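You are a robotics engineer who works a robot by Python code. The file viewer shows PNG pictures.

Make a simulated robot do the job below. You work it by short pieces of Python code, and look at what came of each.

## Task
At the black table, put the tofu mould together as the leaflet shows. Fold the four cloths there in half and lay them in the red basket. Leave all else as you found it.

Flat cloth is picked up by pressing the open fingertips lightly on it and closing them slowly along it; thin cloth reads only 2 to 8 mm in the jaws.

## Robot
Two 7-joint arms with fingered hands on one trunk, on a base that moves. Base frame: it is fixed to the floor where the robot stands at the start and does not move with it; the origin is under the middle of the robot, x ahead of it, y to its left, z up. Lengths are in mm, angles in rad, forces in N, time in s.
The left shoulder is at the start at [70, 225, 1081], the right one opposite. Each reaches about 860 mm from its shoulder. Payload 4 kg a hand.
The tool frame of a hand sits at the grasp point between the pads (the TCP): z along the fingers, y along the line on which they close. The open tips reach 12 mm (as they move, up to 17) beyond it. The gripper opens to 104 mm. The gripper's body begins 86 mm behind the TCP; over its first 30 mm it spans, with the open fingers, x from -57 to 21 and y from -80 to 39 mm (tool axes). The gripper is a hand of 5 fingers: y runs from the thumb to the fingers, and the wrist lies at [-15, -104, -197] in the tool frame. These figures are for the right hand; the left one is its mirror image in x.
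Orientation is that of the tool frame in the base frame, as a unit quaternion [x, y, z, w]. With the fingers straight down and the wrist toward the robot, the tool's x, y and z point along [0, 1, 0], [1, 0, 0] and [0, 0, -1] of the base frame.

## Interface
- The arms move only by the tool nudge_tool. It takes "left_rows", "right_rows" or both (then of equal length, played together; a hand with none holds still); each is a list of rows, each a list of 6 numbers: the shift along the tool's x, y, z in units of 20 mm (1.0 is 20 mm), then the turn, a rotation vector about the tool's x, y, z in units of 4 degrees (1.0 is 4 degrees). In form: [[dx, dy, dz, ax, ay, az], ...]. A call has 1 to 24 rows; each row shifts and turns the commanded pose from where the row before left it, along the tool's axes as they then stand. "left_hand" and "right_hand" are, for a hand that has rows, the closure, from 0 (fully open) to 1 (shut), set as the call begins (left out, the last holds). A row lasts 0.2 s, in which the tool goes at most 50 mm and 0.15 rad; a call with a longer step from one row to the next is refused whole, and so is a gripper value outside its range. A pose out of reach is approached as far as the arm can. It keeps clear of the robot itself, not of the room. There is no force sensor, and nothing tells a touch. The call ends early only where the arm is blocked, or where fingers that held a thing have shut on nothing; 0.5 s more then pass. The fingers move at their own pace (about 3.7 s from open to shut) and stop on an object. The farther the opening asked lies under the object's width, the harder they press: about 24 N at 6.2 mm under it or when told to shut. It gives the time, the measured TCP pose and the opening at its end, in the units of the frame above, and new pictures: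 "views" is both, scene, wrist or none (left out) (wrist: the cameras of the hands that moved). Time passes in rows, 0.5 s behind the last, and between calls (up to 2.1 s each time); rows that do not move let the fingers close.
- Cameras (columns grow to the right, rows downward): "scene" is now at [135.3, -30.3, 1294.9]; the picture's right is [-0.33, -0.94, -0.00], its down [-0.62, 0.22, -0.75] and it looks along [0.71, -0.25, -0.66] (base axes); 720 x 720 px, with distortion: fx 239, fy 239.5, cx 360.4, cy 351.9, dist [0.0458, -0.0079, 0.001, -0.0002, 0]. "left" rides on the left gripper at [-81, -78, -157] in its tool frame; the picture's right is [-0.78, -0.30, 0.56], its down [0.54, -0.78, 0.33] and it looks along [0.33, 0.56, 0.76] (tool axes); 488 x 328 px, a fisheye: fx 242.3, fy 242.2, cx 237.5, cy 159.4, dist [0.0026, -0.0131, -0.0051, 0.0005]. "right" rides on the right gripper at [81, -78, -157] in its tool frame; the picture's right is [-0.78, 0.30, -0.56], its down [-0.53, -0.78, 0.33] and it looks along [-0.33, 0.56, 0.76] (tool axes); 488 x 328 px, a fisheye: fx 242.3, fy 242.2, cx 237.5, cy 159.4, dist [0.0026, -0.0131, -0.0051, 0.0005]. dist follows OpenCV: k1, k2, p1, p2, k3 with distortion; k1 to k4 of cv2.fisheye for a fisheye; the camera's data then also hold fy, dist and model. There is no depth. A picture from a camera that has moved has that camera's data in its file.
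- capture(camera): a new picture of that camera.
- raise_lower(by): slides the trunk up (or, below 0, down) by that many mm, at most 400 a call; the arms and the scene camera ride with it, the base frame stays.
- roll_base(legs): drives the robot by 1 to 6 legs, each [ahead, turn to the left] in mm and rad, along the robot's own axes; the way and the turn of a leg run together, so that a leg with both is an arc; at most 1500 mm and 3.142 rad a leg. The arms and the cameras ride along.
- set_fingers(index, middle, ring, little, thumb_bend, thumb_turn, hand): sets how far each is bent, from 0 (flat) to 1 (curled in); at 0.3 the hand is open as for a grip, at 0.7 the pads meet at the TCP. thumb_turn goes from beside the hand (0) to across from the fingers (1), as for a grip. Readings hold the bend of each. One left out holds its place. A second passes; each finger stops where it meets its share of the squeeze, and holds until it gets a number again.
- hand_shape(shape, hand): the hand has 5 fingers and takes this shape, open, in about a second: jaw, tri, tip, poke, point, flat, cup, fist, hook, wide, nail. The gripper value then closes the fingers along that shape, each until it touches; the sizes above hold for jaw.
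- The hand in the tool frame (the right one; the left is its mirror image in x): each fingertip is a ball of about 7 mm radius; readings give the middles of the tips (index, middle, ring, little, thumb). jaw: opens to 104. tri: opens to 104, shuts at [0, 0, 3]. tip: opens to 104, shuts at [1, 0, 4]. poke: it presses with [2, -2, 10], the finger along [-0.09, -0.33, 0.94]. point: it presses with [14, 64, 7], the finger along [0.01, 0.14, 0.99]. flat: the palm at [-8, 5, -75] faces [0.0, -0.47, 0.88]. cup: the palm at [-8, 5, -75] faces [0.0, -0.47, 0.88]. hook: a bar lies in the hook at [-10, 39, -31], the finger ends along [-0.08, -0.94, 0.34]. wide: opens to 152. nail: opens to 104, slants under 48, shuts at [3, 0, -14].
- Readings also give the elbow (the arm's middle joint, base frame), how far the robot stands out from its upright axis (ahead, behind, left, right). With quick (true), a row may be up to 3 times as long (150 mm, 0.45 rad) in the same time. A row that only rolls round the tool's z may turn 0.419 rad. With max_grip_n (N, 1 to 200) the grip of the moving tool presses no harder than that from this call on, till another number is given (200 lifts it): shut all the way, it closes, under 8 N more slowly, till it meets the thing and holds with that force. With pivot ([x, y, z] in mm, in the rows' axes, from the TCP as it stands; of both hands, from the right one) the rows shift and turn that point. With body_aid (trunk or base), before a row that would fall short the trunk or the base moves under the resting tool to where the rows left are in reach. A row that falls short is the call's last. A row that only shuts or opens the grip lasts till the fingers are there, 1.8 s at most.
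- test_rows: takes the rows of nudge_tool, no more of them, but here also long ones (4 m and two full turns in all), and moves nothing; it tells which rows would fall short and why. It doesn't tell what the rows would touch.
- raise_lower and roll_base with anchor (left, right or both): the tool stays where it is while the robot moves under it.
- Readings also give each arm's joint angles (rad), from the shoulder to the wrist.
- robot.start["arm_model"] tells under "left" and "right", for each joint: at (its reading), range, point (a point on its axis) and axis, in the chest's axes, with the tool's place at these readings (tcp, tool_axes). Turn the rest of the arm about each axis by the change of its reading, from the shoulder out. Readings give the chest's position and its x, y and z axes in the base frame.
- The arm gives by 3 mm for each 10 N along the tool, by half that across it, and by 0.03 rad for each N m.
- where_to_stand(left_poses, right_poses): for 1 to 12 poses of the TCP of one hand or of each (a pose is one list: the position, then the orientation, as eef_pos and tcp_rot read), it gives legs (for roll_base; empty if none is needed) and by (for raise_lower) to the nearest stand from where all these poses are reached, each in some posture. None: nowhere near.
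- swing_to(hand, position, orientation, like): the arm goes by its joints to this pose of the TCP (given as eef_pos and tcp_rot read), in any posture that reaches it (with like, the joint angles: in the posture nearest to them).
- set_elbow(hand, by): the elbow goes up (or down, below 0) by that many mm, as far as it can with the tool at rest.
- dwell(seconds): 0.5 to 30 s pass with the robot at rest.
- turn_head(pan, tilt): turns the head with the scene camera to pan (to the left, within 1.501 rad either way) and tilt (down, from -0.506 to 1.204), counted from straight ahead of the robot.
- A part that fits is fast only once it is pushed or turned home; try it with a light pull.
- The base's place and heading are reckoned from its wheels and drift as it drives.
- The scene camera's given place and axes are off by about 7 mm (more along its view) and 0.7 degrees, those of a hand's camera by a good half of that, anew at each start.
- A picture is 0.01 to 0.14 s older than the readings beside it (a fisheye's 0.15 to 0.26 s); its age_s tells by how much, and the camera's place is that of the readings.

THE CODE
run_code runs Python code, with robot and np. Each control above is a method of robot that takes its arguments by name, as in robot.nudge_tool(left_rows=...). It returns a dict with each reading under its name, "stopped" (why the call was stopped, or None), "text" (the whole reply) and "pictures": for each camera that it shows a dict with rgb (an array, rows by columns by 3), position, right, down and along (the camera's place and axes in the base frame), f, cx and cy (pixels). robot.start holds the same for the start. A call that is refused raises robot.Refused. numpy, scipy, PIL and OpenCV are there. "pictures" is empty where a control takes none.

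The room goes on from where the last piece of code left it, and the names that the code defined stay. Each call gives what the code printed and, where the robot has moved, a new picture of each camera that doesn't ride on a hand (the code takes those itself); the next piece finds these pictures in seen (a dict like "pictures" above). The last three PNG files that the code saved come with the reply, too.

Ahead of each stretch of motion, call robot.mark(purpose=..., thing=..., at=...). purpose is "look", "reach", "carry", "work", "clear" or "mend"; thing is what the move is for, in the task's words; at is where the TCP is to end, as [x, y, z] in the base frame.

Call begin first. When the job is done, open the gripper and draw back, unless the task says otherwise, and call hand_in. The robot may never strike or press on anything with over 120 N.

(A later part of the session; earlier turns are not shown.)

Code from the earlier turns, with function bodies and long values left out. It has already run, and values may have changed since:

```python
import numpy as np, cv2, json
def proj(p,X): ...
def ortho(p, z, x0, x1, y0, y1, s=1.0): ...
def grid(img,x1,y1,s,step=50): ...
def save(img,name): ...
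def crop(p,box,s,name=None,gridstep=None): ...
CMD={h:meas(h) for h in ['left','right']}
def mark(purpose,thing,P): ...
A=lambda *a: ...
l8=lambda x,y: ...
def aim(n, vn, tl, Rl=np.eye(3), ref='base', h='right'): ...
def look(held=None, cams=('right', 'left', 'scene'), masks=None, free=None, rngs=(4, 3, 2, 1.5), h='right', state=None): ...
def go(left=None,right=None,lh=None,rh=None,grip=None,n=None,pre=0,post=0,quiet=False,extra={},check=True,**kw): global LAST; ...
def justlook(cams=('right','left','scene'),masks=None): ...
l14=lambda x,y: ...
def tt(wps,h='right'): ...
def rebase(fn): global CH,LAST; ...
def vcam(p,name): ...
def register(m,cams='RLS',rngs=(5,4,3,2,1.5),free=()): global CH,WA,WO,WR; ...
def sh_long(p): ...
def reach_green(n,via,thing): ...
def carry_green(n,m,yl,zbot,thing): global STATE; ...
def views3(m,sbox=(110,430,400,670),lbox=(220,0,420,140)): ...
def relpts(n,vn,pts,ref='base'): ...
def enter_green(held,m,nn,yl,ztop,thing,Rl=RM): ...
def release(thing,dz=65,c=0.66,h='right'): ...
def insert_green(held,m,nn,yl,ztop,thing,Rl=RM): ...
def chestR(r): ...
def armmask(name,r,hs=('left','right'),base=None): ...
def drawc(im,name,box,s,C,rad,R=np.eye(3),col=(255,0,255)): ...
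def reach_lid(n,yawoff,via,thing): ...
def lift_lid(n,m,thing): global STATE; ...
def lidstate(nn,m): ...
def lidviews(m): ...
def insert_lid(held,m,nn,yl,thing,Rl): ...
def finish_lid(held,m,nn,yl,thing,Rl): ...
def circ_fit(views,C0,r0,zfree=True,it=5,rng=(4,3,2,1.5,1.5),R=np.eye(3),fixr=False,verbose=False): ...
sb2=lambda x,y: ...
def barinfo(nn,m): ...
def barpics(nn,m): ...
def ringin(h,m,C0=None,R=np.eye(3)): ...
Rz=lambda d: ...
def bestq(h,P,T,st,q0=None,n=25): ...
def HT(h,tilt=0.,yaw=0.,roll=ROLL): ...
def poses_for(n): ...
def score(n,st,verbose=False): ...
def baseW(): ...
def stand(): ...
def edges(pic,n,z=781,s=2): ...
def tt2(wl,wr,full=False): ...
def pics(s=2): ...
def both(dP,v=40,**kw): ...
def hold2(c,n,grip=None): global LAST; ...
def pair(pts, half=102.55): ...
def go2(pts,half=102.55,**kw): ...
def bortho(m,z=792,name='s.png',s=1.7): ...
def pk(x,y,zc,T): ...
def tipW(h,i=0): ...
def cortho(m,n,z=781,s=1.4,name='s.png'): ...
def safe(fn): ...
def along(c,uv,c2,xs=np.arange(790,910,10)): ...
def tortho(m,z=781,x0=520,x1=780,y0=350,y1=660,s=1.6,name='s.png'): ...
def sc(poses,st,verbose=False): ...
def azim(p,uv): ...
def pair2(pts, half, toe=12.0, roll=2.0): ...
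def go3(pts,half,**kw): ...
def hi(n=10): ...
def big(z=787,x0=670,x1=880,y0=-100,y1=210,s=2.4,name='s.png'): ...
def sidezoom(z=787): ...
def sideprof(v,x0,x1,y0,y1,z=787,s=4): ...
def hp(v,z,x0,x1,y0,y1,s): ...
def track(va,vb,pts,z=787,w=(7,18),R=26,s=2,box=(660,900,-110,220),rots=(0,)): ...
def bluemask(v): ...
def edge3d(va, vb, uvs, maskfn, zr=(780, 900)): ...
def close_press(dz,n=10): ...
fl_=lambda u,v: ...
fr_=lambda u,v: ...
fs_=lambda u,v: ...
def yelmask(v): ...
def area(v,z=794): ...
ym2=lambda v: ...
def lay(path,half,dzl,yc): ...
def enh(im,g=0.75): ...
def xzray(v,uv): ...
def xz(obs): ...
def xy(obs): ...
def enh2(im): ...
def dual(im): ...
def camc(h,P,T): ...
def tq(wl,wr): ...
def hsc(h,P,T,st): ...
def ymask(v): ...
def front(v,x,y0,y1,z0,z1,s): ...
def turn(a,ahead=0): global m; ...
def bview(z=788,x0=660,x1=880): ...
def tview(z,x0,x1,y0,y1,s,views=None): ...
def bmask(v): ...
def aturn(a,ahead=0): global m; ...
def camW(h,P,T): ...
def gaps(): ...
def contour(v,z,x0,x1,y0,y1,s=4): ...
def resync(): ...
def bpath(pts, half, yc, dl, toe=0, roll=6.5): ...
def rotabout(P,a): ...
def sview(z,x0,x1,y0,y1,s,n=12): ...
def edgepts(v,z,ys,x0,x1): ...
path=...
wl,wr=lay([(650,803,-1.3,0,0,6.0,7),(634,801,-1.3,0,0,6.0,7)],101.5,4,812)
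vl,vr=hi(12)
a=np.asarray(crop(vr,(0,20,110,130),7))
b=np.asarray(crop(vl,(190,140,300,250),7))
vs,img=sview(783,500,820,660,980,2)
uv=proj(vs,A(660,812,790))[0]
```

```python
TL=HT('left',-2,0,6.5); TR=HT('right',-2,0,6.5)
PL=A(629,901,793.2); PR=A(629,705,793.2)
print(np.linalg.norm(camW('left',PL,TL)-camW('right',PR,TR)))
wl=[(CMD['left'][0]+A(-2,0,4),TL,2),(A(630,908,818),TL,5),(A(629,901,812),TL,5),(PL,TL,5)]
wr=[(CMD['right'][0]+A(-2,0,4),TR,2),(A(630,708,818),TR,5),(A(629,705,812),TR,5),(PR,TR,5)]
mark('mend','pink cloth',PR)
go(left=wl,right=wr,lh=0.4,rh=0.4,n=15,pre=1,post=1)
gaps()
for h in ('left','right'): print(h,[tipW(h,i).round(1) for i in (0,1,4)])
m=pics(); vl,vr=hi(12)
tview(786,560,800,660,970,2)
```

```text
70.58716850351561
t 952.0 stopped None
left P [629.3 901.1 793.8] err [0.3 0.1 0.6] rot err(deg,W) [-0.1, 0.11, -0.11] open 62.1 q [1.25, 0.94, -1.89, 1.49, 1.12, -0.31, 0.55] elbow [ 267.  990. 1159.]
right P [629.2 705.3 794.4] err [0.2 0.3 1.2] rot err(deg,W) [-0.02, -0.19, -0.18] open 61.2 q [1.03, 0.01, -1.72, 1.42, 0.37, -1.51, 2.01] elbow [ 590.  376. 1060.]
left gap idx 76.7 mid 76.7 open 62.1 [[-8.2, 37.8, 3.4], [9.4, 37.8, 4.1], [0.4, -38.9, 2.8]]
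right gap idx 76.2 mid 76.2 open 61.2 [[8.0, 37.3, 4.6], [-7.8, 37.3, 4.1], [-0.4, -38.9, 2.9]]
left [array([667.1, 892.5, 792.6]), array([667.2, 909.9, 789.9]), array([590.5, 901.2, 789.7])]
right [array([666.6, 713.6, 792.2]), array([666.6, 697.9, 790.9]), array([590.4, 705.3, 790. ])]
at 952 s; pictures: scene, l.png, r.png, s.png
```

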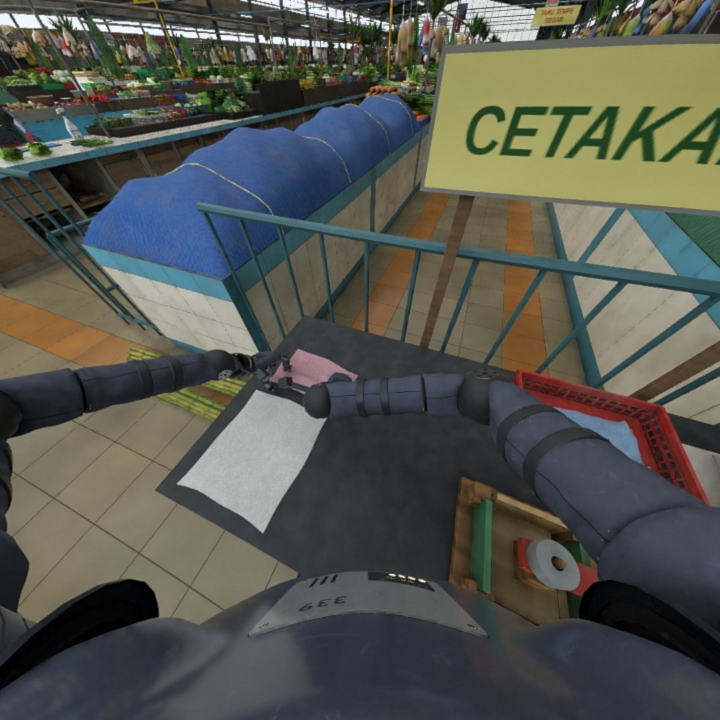

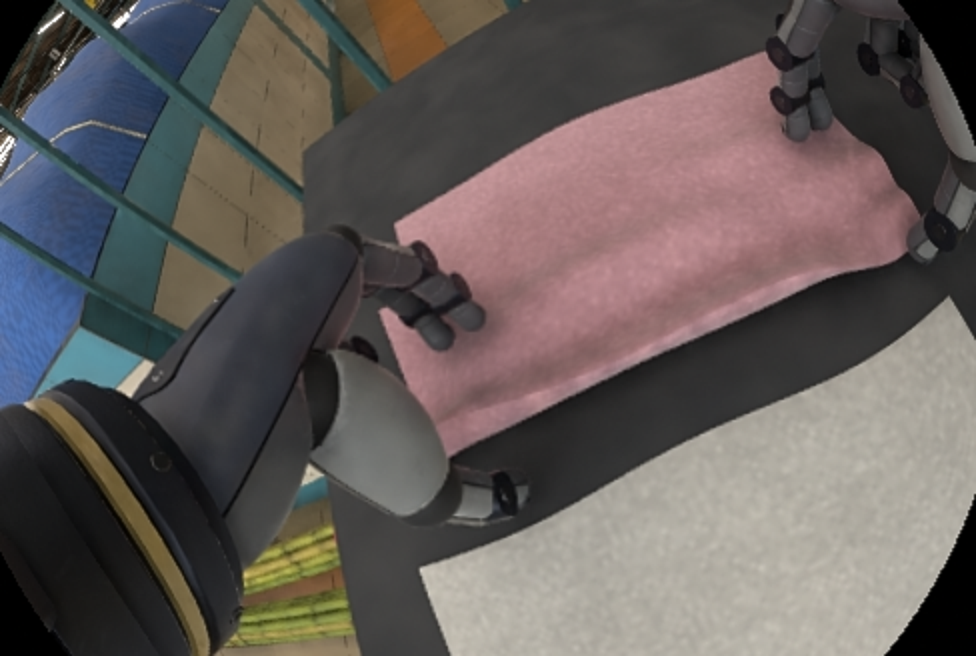

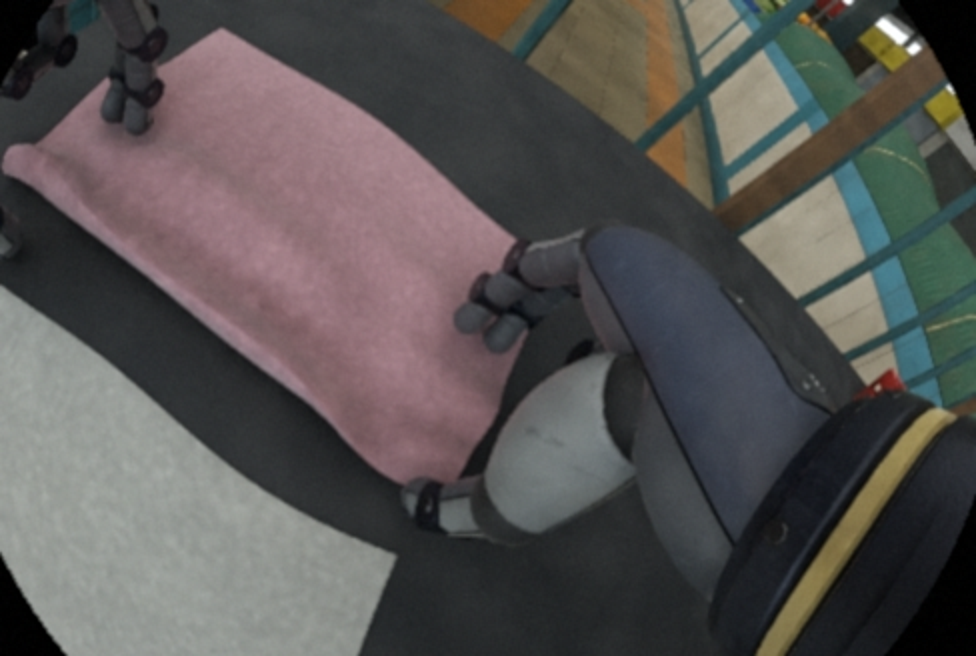

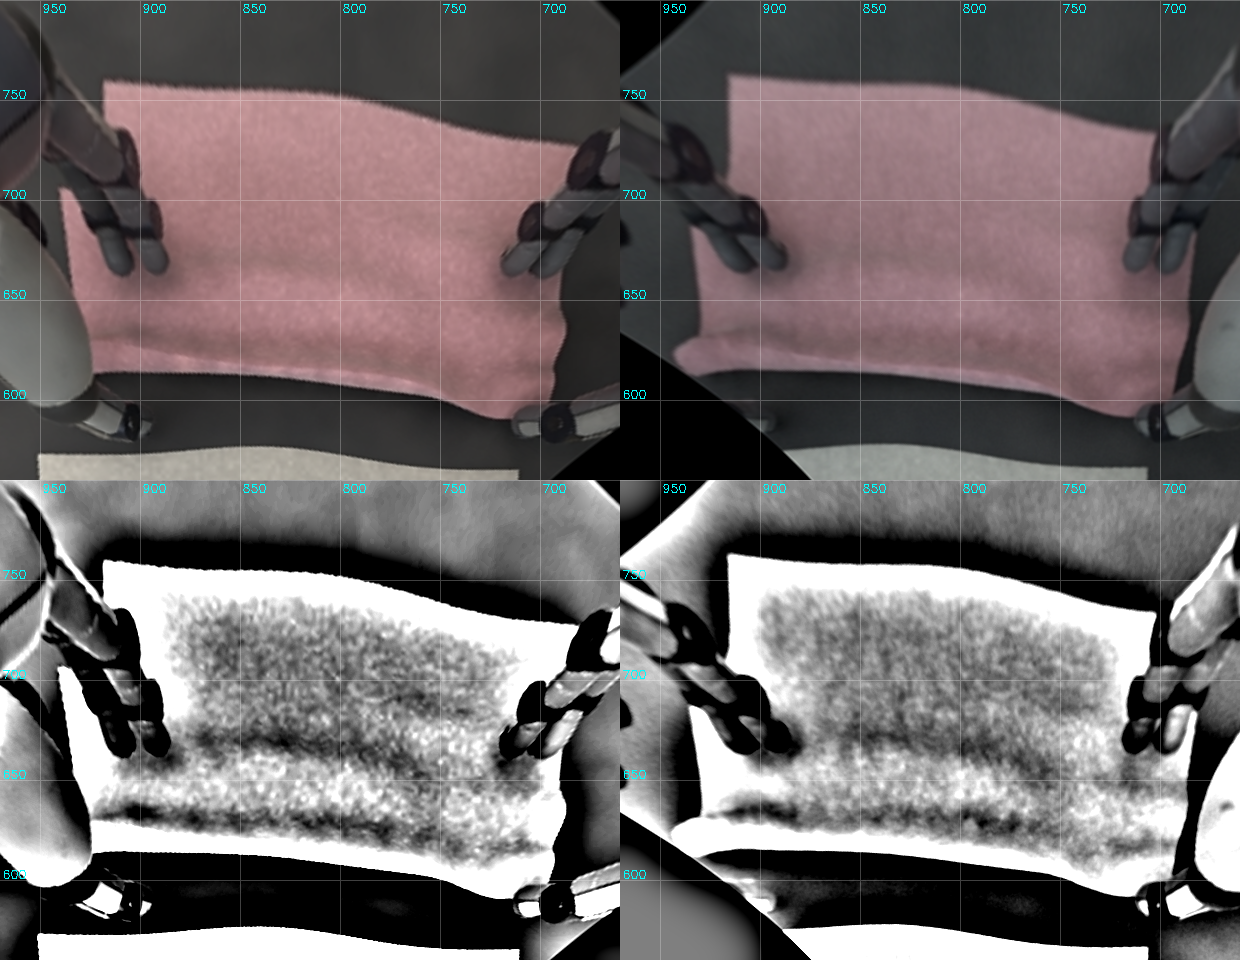

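```python
PL=A(625,901,792.0); PR=A(608,711,793.0); TR=HT('right',-2,3,6.5); TL=HT('left',-1.5,-1,6.5)
print(np.linalg.norm(camW('left',PL,TL)-camW('right',PR,TR)))
wl=[(CMD['left'][0]+A(0,0,-1.2),TL,1),(PL,TL,1)]
wr=[(A(626,706,806),TR,6),(A(610,710,806),TR,6),(A(608,711,801),TR,4),(PR,TR,4)]
mark('mend','pink cloth',PR)
go(left=wl,right=wr,n=10,post=0,lh=0.4,rh=0.68)
go(left=[(PL,TL,1)],lh=0.8,n=8)
gaps()
for h in ('left','right'): print(h,[tipW(h,i).round(1) for i in (0,1,4)])
m=pics(); vl,vr=hi(12)
tview(786,560,800,660,970,2)
```

```text
73.42225516601525
t 954.3 stopped None
left P [625.1 901.4 792.4] err [0.1 0.4 0.4] rot err(deg,W) [-0.26, -0.01, -0.12] open 62.3 q [1.27, 0.94, -1.92, 1.49, 1.19, -0.3, 0.48] elbow [ 266.  991. 1162.]
right P [608.  711.  793.9] err [ 0.  -0.   0.9] rot err(deg,W) [-0.05, -0.22, 0.1] open 31.6 q [1.03, -0.0, -1.75, 1.46, 0.36, -1.51, 2.01] elbow [ 588.  379. 1059.]
t 957.2 stopped None
left P [625.1 901.4 792.9] err [0.1 0.4 0.9] rot err(deg,W) [-0.26, -0.01, -0.12] open 20.9 q [1.27, 0.94, -1.92, 1.49, 1.19, -0.3, 0.48] elbow [ 266.  991. 1162.]
left gap idx 34.7 mid 37.0 open 20.9 [[-9.3, 16.5, 3.8], [9.4, 18.8, 4.2], [-0.3, -18.2, 3.0]]
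right gap idx 48.2 mid 45.8 open 31.6 [[9.4, 24.4, 4.3], [-9.5, 22.0, 3.6], [-0.2, -23.8, 3.1]]
left [array([641.4, 891.4, 790.7]), array([644.2, 909.9, 788.1]), array([606.9, 901.1, 789.5])]
right [array([631.9, 722.2, 791.9]), array([630.6, 703.2, 790.4]), array([584.3, 709.9, 790.2])]
at 957 s; pictures: scene, l.png, r.png, s.png
```

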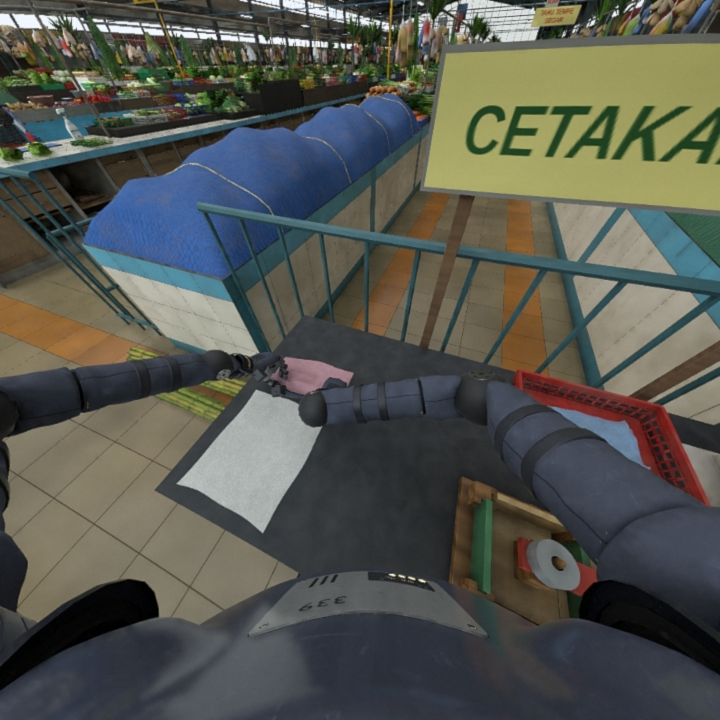

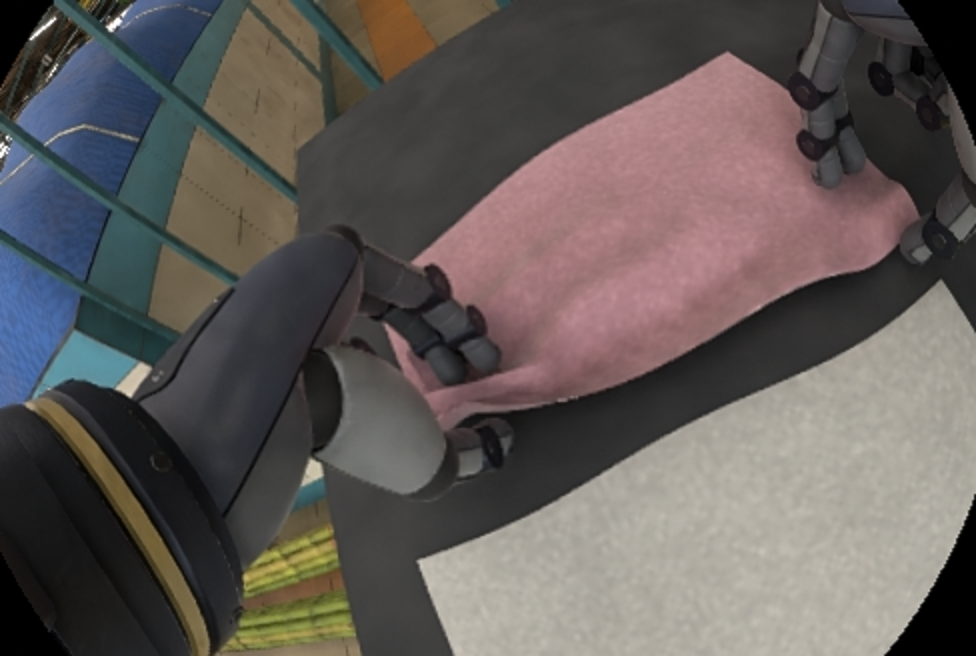

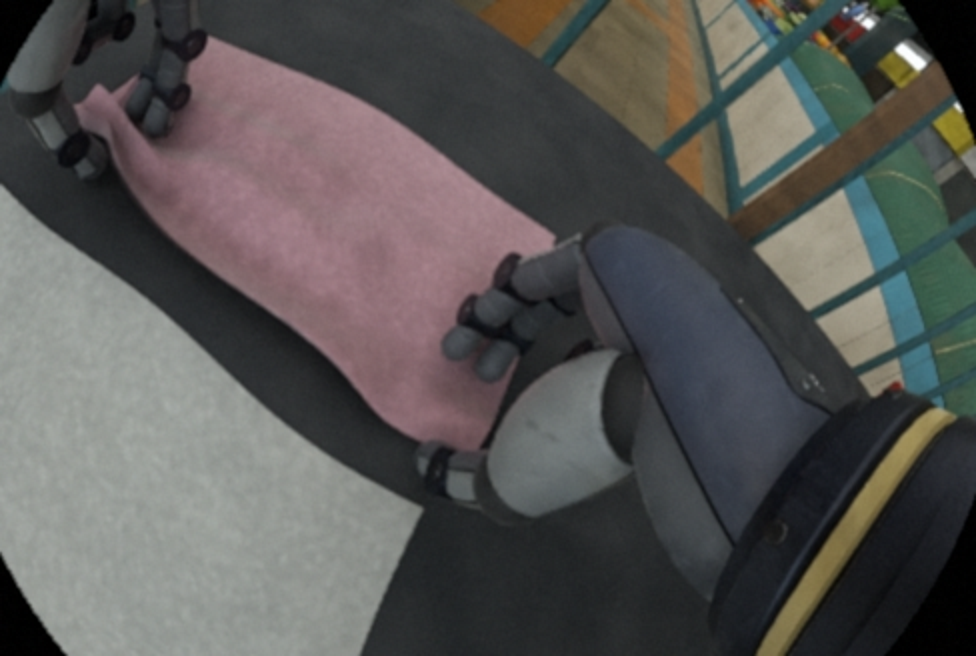

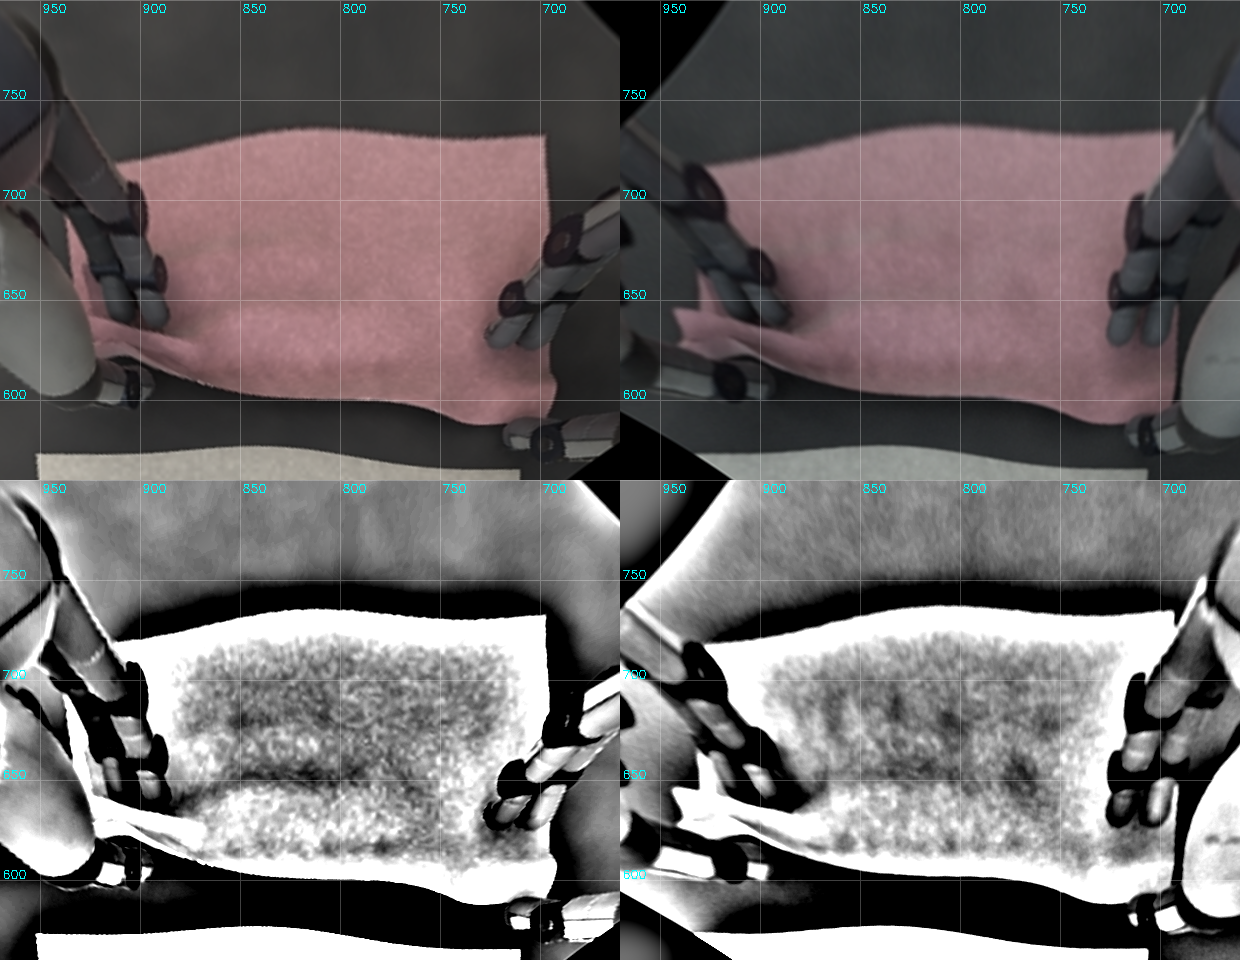

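```python
PL2=A(633,901,793.0); PR2=A(610,711,792.5)
mark('work','pink cloth',PR2)
go(left=[(PL2,TL,2)],right=[(PR2,TR,2)],lh=1.0,rh=1.0,n=5,post=5,ease=False)
gaps()
for h in ('left','right'): print(h,[tipW(h,i).round(1) for i in (0,1,4)])
m=pics(); vl,vr=hi(12)
tview(786,560,800,660,970,2)
```

```text
t 959.9 stopped None
left P [632.2 900.3 794.3] err [-0.8 -0.7  1.3] rot err(deg,W) [-0.26, -0.01, -0.12] open 0.0 q [1.28, 0.92, -1.94, 1.47, 1.22, -0.29, 0.47] elbow [ 274.  989. 1164.]
right P [610.1 711.6 795.2] err [0.1 0.6 2.7] rot err(deg,W) [0.11, -0.24, 0.1] open 0.0 q [1.03, 0.0, -1.75, 1.45, 0.36, -1.5, 2.0] elbow [ 589.  379. 1060.]
left gap idx 12.8 mid 13.4 open 0.0 [[-7.8, 3.3, 4.7], [6.8, 3.9, 4.1], [-0.1, -9.5, 3.6]]
right gap idx 1.1 mid 5.0 open 0.0 [[9.5, 0.1, 2.9], [-10.9, 4.0, 3.1], [0.3, -1.0, 2.1]]
left [array([635.5, 891.9, 790.6]), array([636.4, 906.5, 789.5]), array([622.8, 900. , 790.5])]
right [array([609.7, 721.4, 793.4]), array([614.8, 701.4, 791. ]), array([609.2, 712.1, 793.1])]
at 960 s; pictures: scene, l.png, r.png, s.png
```

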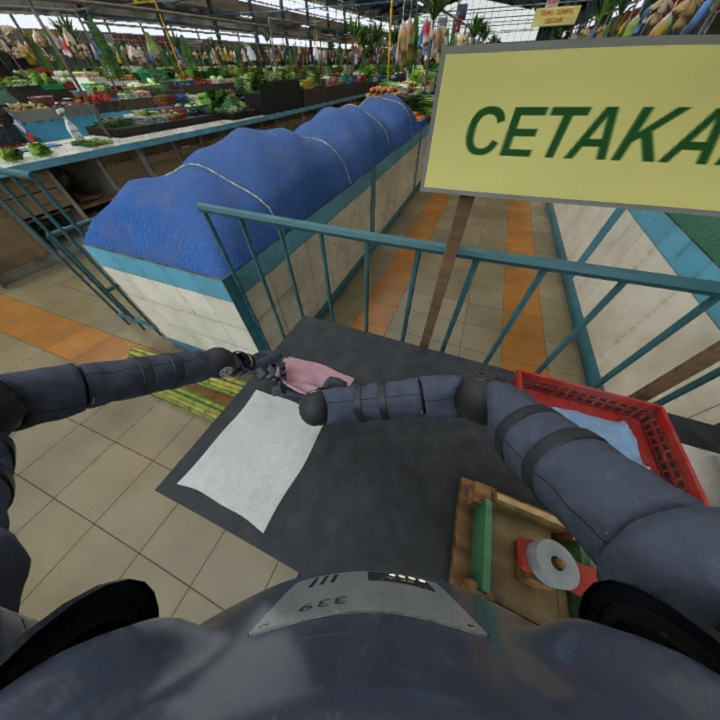

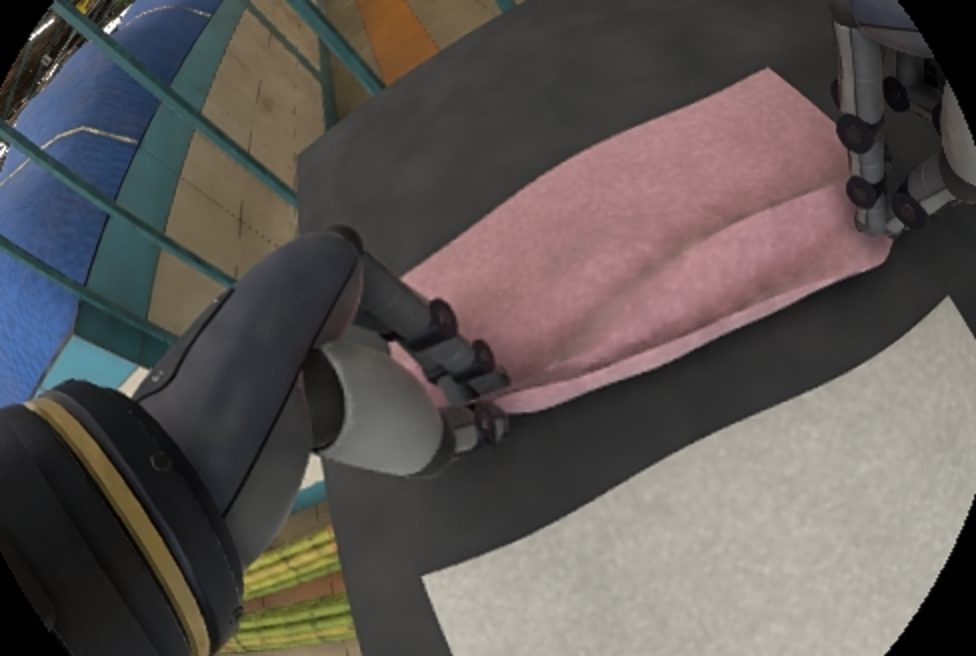

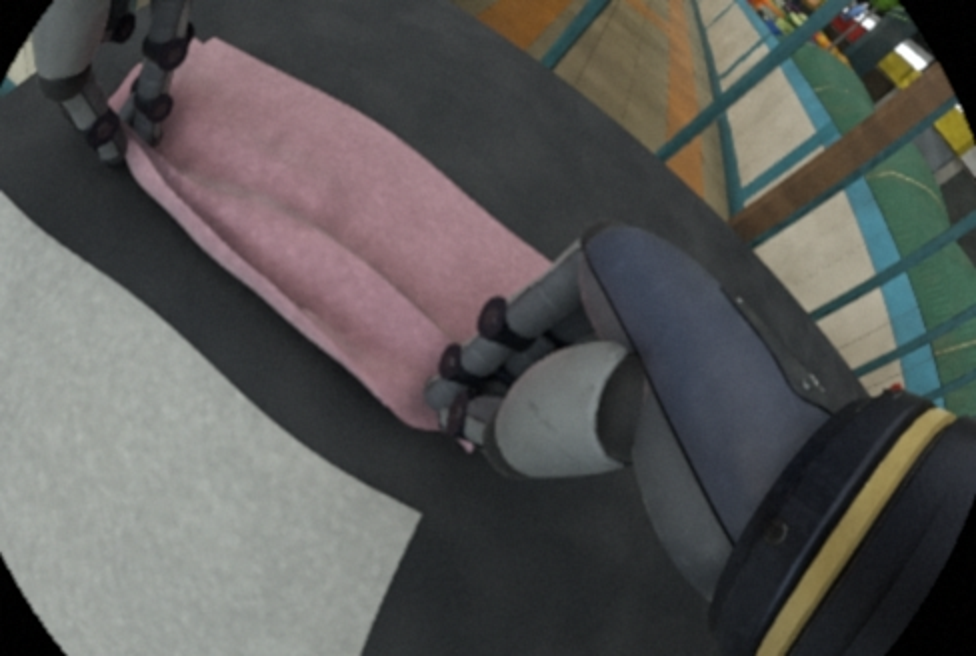

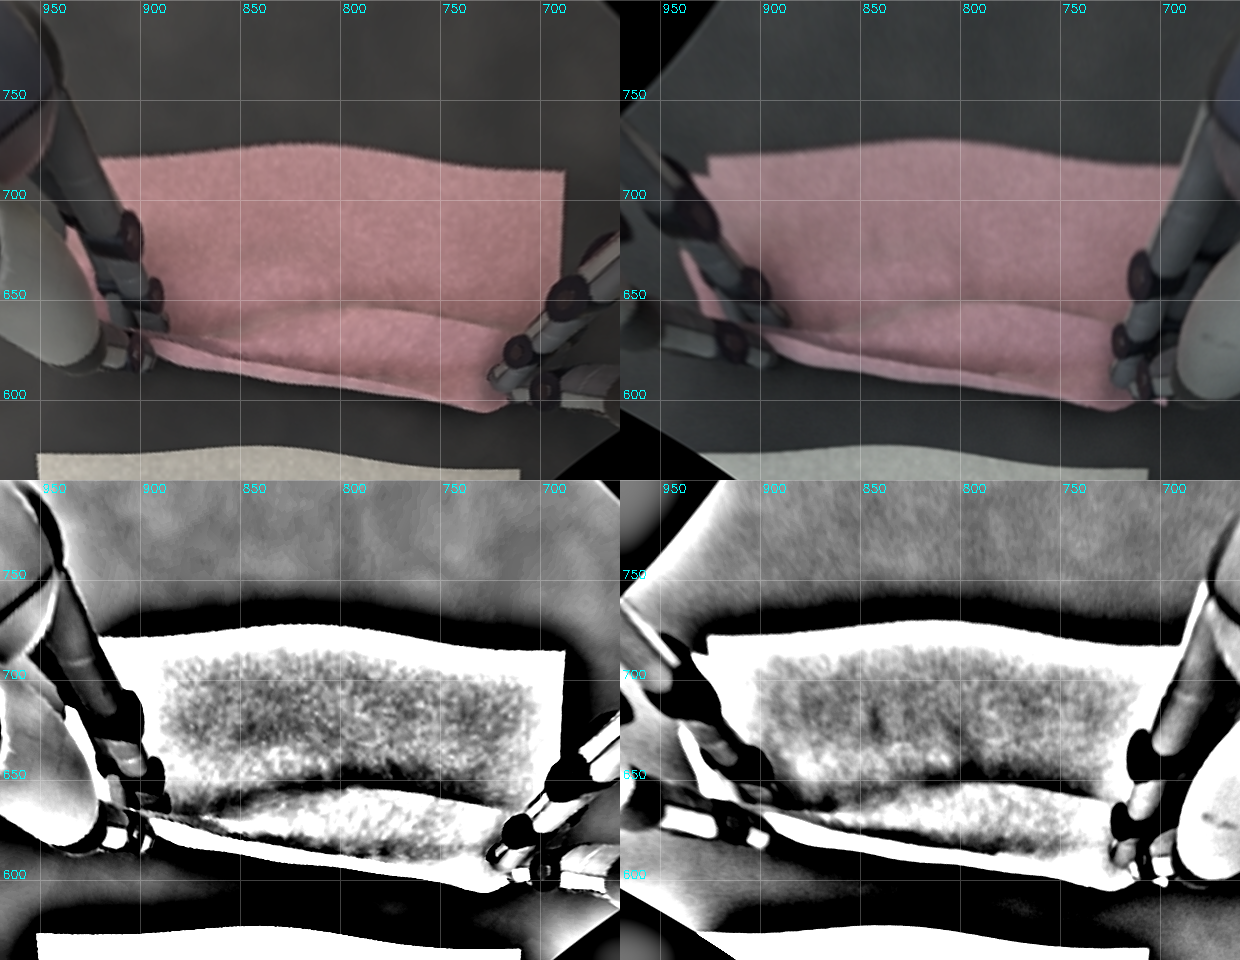

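```python
TR=HT('right',-6,3,6.0); PR=A(606,714,792.5)
print(np.linalg.norm(camW('left',*CMD['left'])-camW('right',PR,TR)))
wr=[(A(609,711,806),CMD['right'][1],5),(A(606,714,809),TR,4),(A(606,714,802),TR,4),(PR,TR,4)]
mark('mend','pink cloth',PR)
go(right=[wr[0]],n=2)
go(right=wr[1:],rh=0.68,n=8,post=1)
gaps()
for h in ('right',): print(h,[tipW(h,i).round(1) for i in (0,1,4)])
m=pics(); vl,vr=hi(12)
tview(786,560,800,660,970,2)
```

```text
78.98236142683194
t 961.2 stopped None
right P [608.7 710.8 807.1] err [-0.3 -0.2  1.1] rot err(deg,W) [-0.05, -0.22, 0.1] open 0.0 q [1.05, 0.01, -1.73, 1.49, 0.37, -1.53, 2.0] elbow [ 591.  378. 1064.]
t 963.3 stopped None
right P [605.6 713.7 794.3] err [-0.4 -0.3  1.8] rot err(deg,W) [-0.12, 0.17, 0.11] open 32.8 q [0.99, -0.02, -1.74, 1.44, 0.27, -1.56, 1.99] elbow [ 577.  384. 1048.]
left gap idx 12.8 mid 13.4 open 0.0 [[-7.8, 3.3, 4.7], [6.8, 3.9, 4.1], [-0.1, -9.5, 3.6]]
right gap idx 49.4 mid 49.3 open 32.8 [[8.3, 24.0, 3.6], [-9.1, 23.9, 4.2], [-0.9, -25.4, 3.4]]
right [array([629.3, 723.6, 794. ]), array([630.4, 706.4, 791.6]), array([580.8, 711.8, 788.3])]
at 963 s; pictures: scene, l.png, r.png, s.png
```

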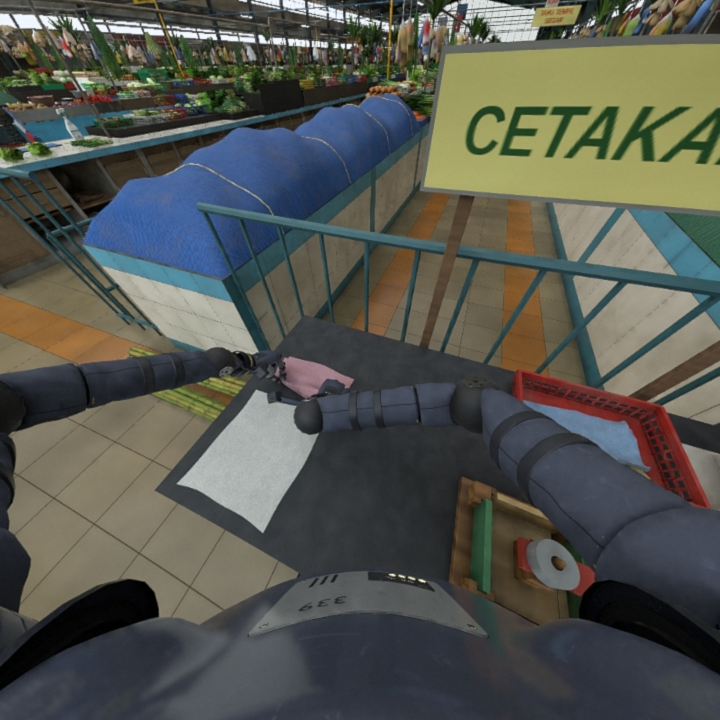

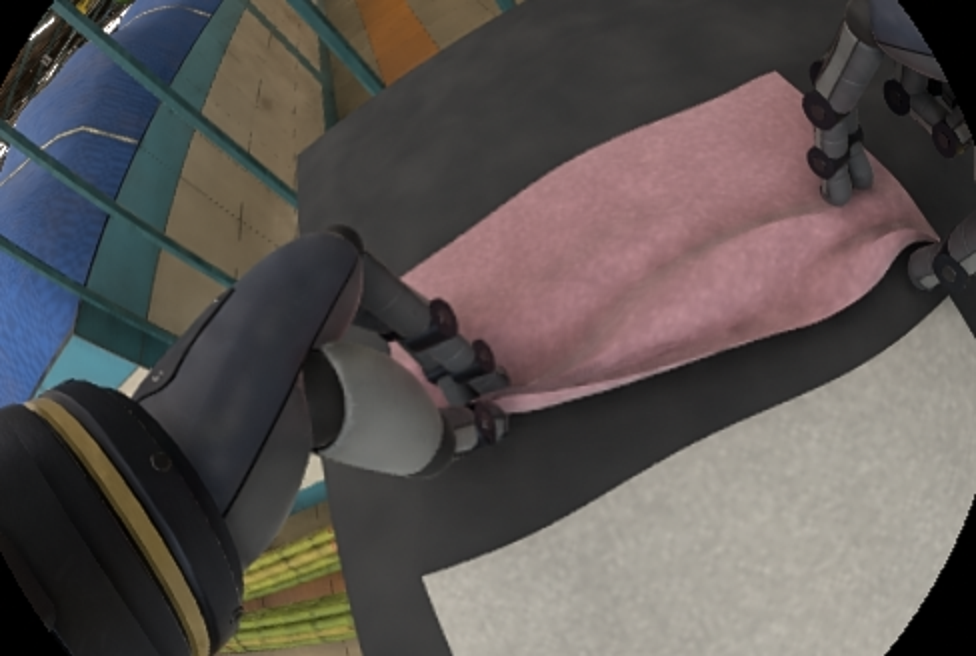

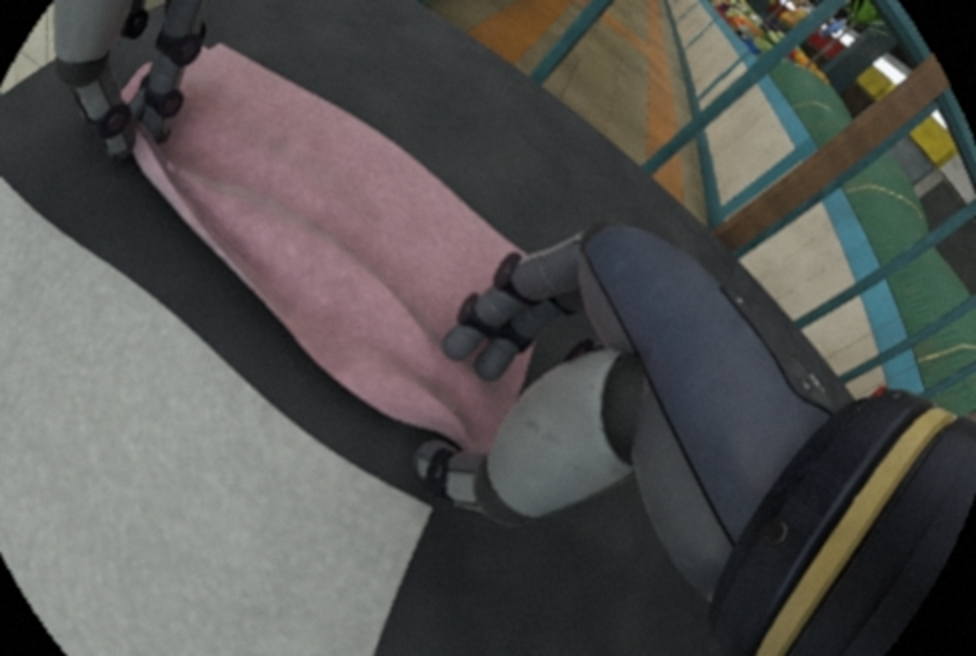

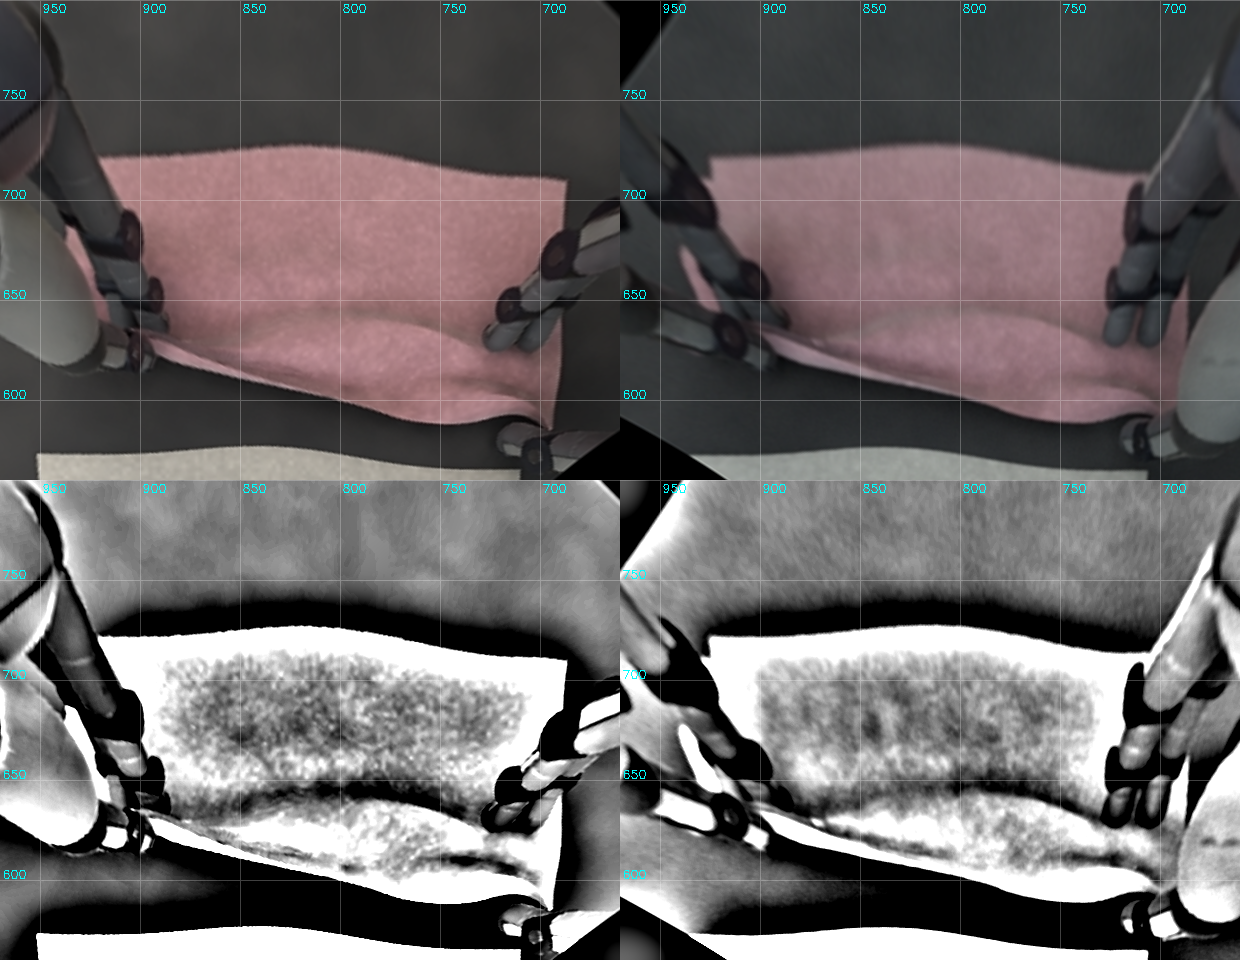

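```python
PR2=A(606,714,792.3)
mark('work','pink cloth',PR2)
go(right=[(PR2,HT('right',-4,3,6.0),1)],rh=1.0,n=6,post=4,ease=False)
gaps()
for h in ('right',): print(h,[tipW(h,i).round(1) for i in (0,1,4)])
m=pics(); vl,vr=hi(12)
tview(786,560,800,660,970,2)
```

```text
t 965.8 stopped None
right P [605.1 714.5 794.7] err [-0.9  0.5  2.4] rot err(deg,W) [0.09, -0.29, 0.1] open 0.0 q [0.99, -0.02, -1.72, 1.44, 0.29, -1.55, 1.98] elbow [ 578.  382. 1048.]
left gap idx 12.8 mid 13.4 open 0.0 [[-7.8, 3.3, 4.7], [6.8, 3.9, 4.1], [-0.1, -9.5, 3.6]]
right gap idx 9.0 mid 14.8 open 0.0 [[8.3, -0.2, 3.1], [-7.7, 5.6, 5.0], [-1.6, -9.2, 3.9]]
right [array([604.6, 723.1, 792.5]), array([611.5, 707.7, 789.3]), array([596.3, 712.8, 790. ])]
at 966 s; pictures: scene, l.png, r.png, s.png
```

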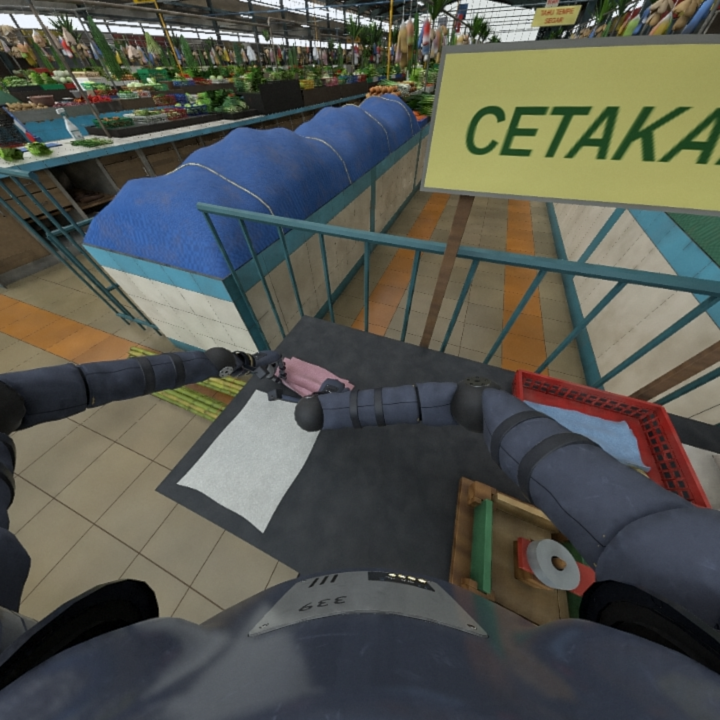

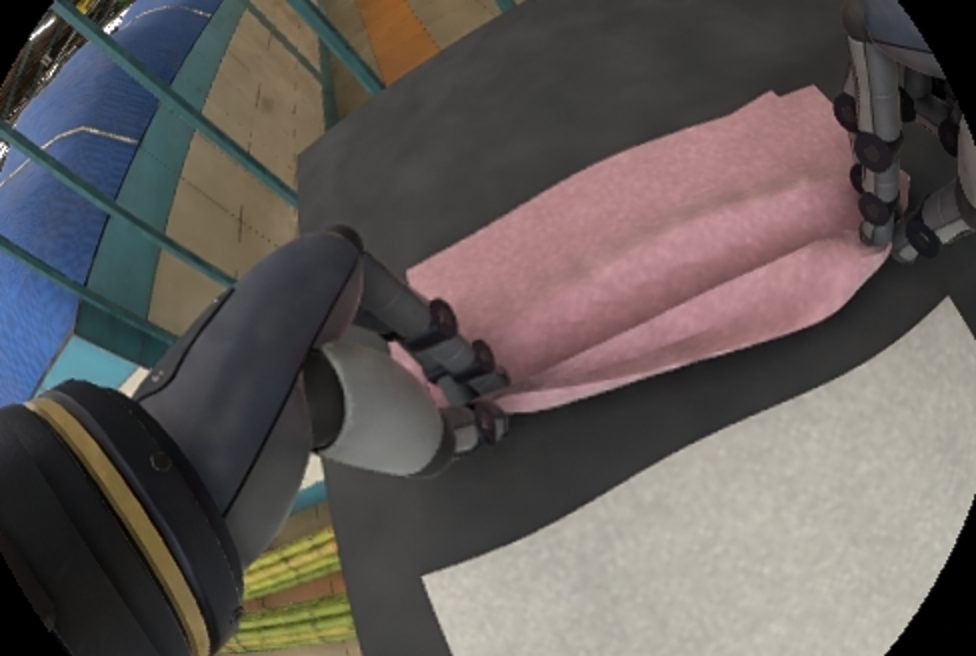

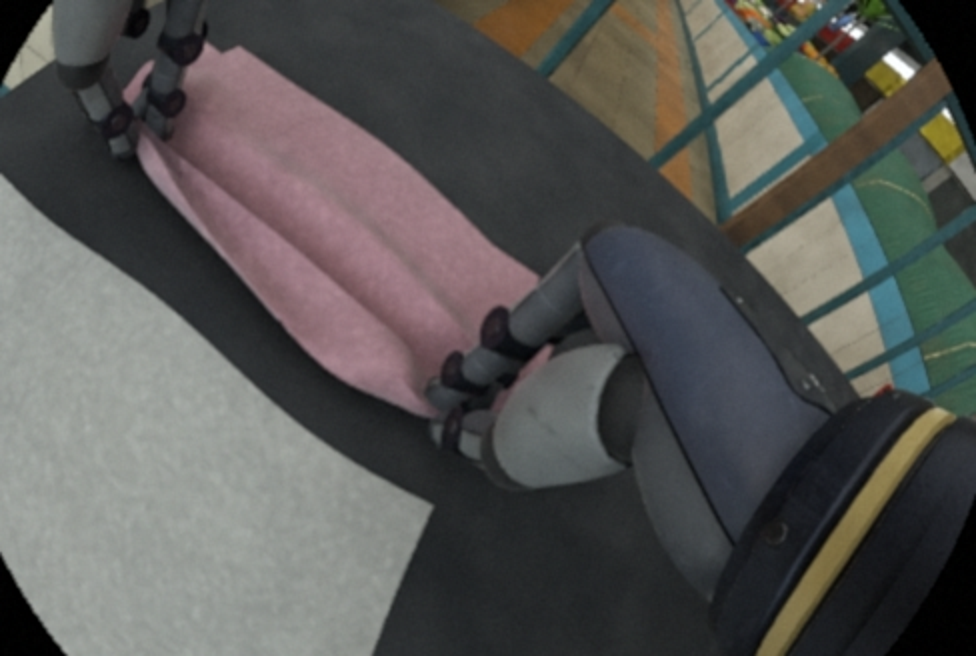

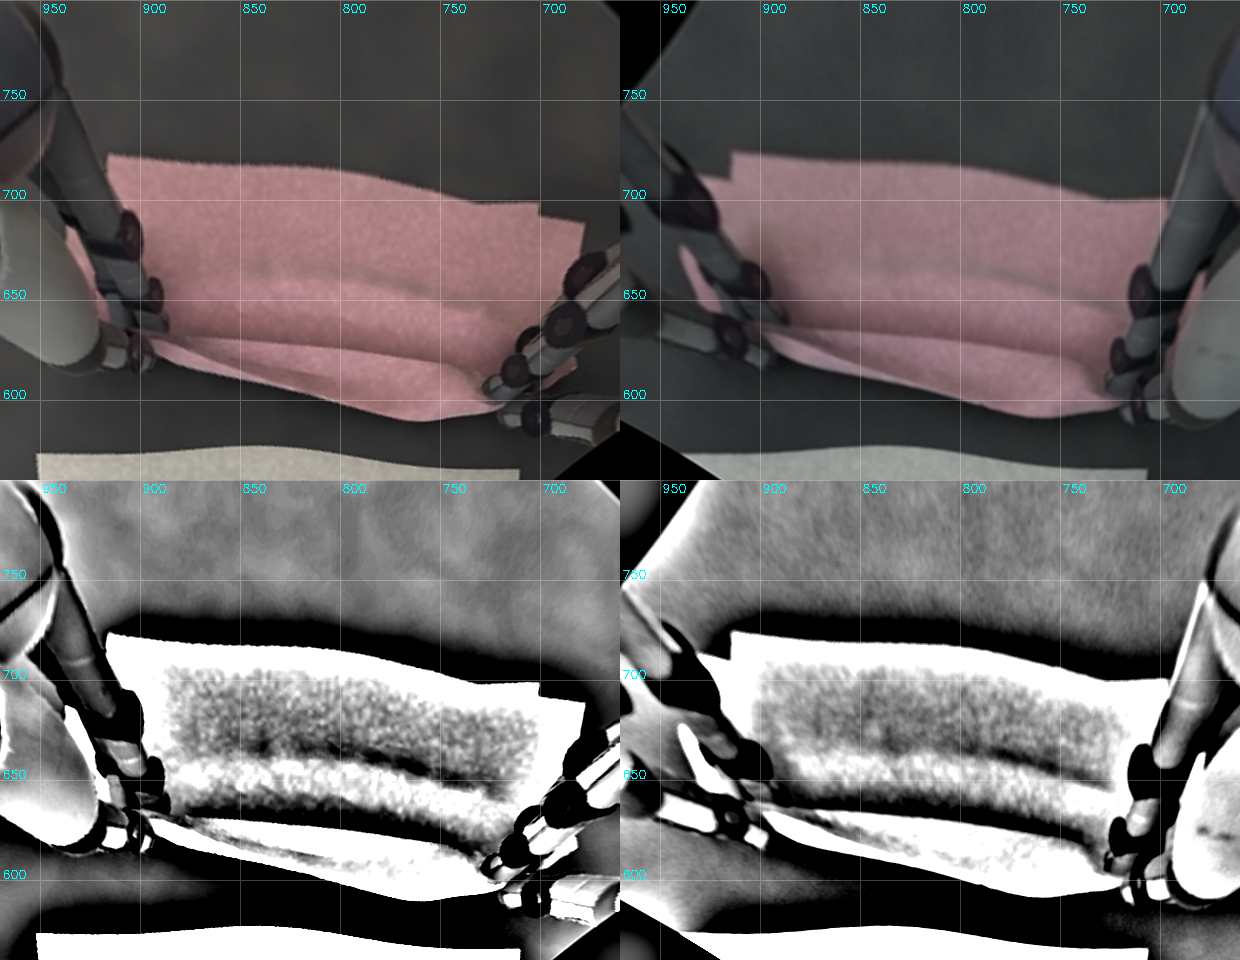

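```python
wl,wr=pair2([(623,807.5,812,-3,-7,7),(640,805,860,-10,-4,15),(668,795,915,-26,1,20),(700,765,965,-42,8,22),(725,715,992,-48,15,20)],97,toe=2,roll=6.5)
print(tq(wl,wr),[round(np.linalg.norm(camW('left',*a[:2])-camW('right',*b[:2])),1) for a,b in zip(wl,wr)])
mark('carry','pink cloth',wr[-1][0])
go(left=wl,right=wr,post=3)
gaps()
m=pics(); vl,vr=hi(8)
```

```text
every row is in reach [np.float64(74.7), np.float64(76.0), np.float64(78.6), np.float64(80.4), np.float64(80.9)]
t 970.4 stopped None
left P [700.  808.5 993.8] err [ 0.1 -0.2  1.8] rot err(deg,W) [-0.03, -0.21, 0.06] open 0.0 q [0.36, 0.71, -0.67, 2.0, -0.34, -0.63, 1.17] elbow [198. 912. 995.]
right P [749.4 621.4 993. ] err [-0.7  0.1  1. ] rot err(deg,W) [0.11, 0.25, -0.05] open 0.0 q [1.35, 0.44, -1.95, 1.96, -0.29, -1.56, 2.0] elbow [ 654.  250. 1158.]
left gap idx 13.9 mid 13.4 open 0.0 [[-9.0, 4.4, 4.9], [6.8, 3.9, 4.1], [-0.1, -9.5, 3.6]]
right gap idx 7.6 mid 14.3 open 0.0 [[6.9, -1.1, 3.5], [-7.7, 5.6, 5.0], [-1.7, -8.7, 3.6]]
at 972 s; pictures: scene, l.png, r.png
```

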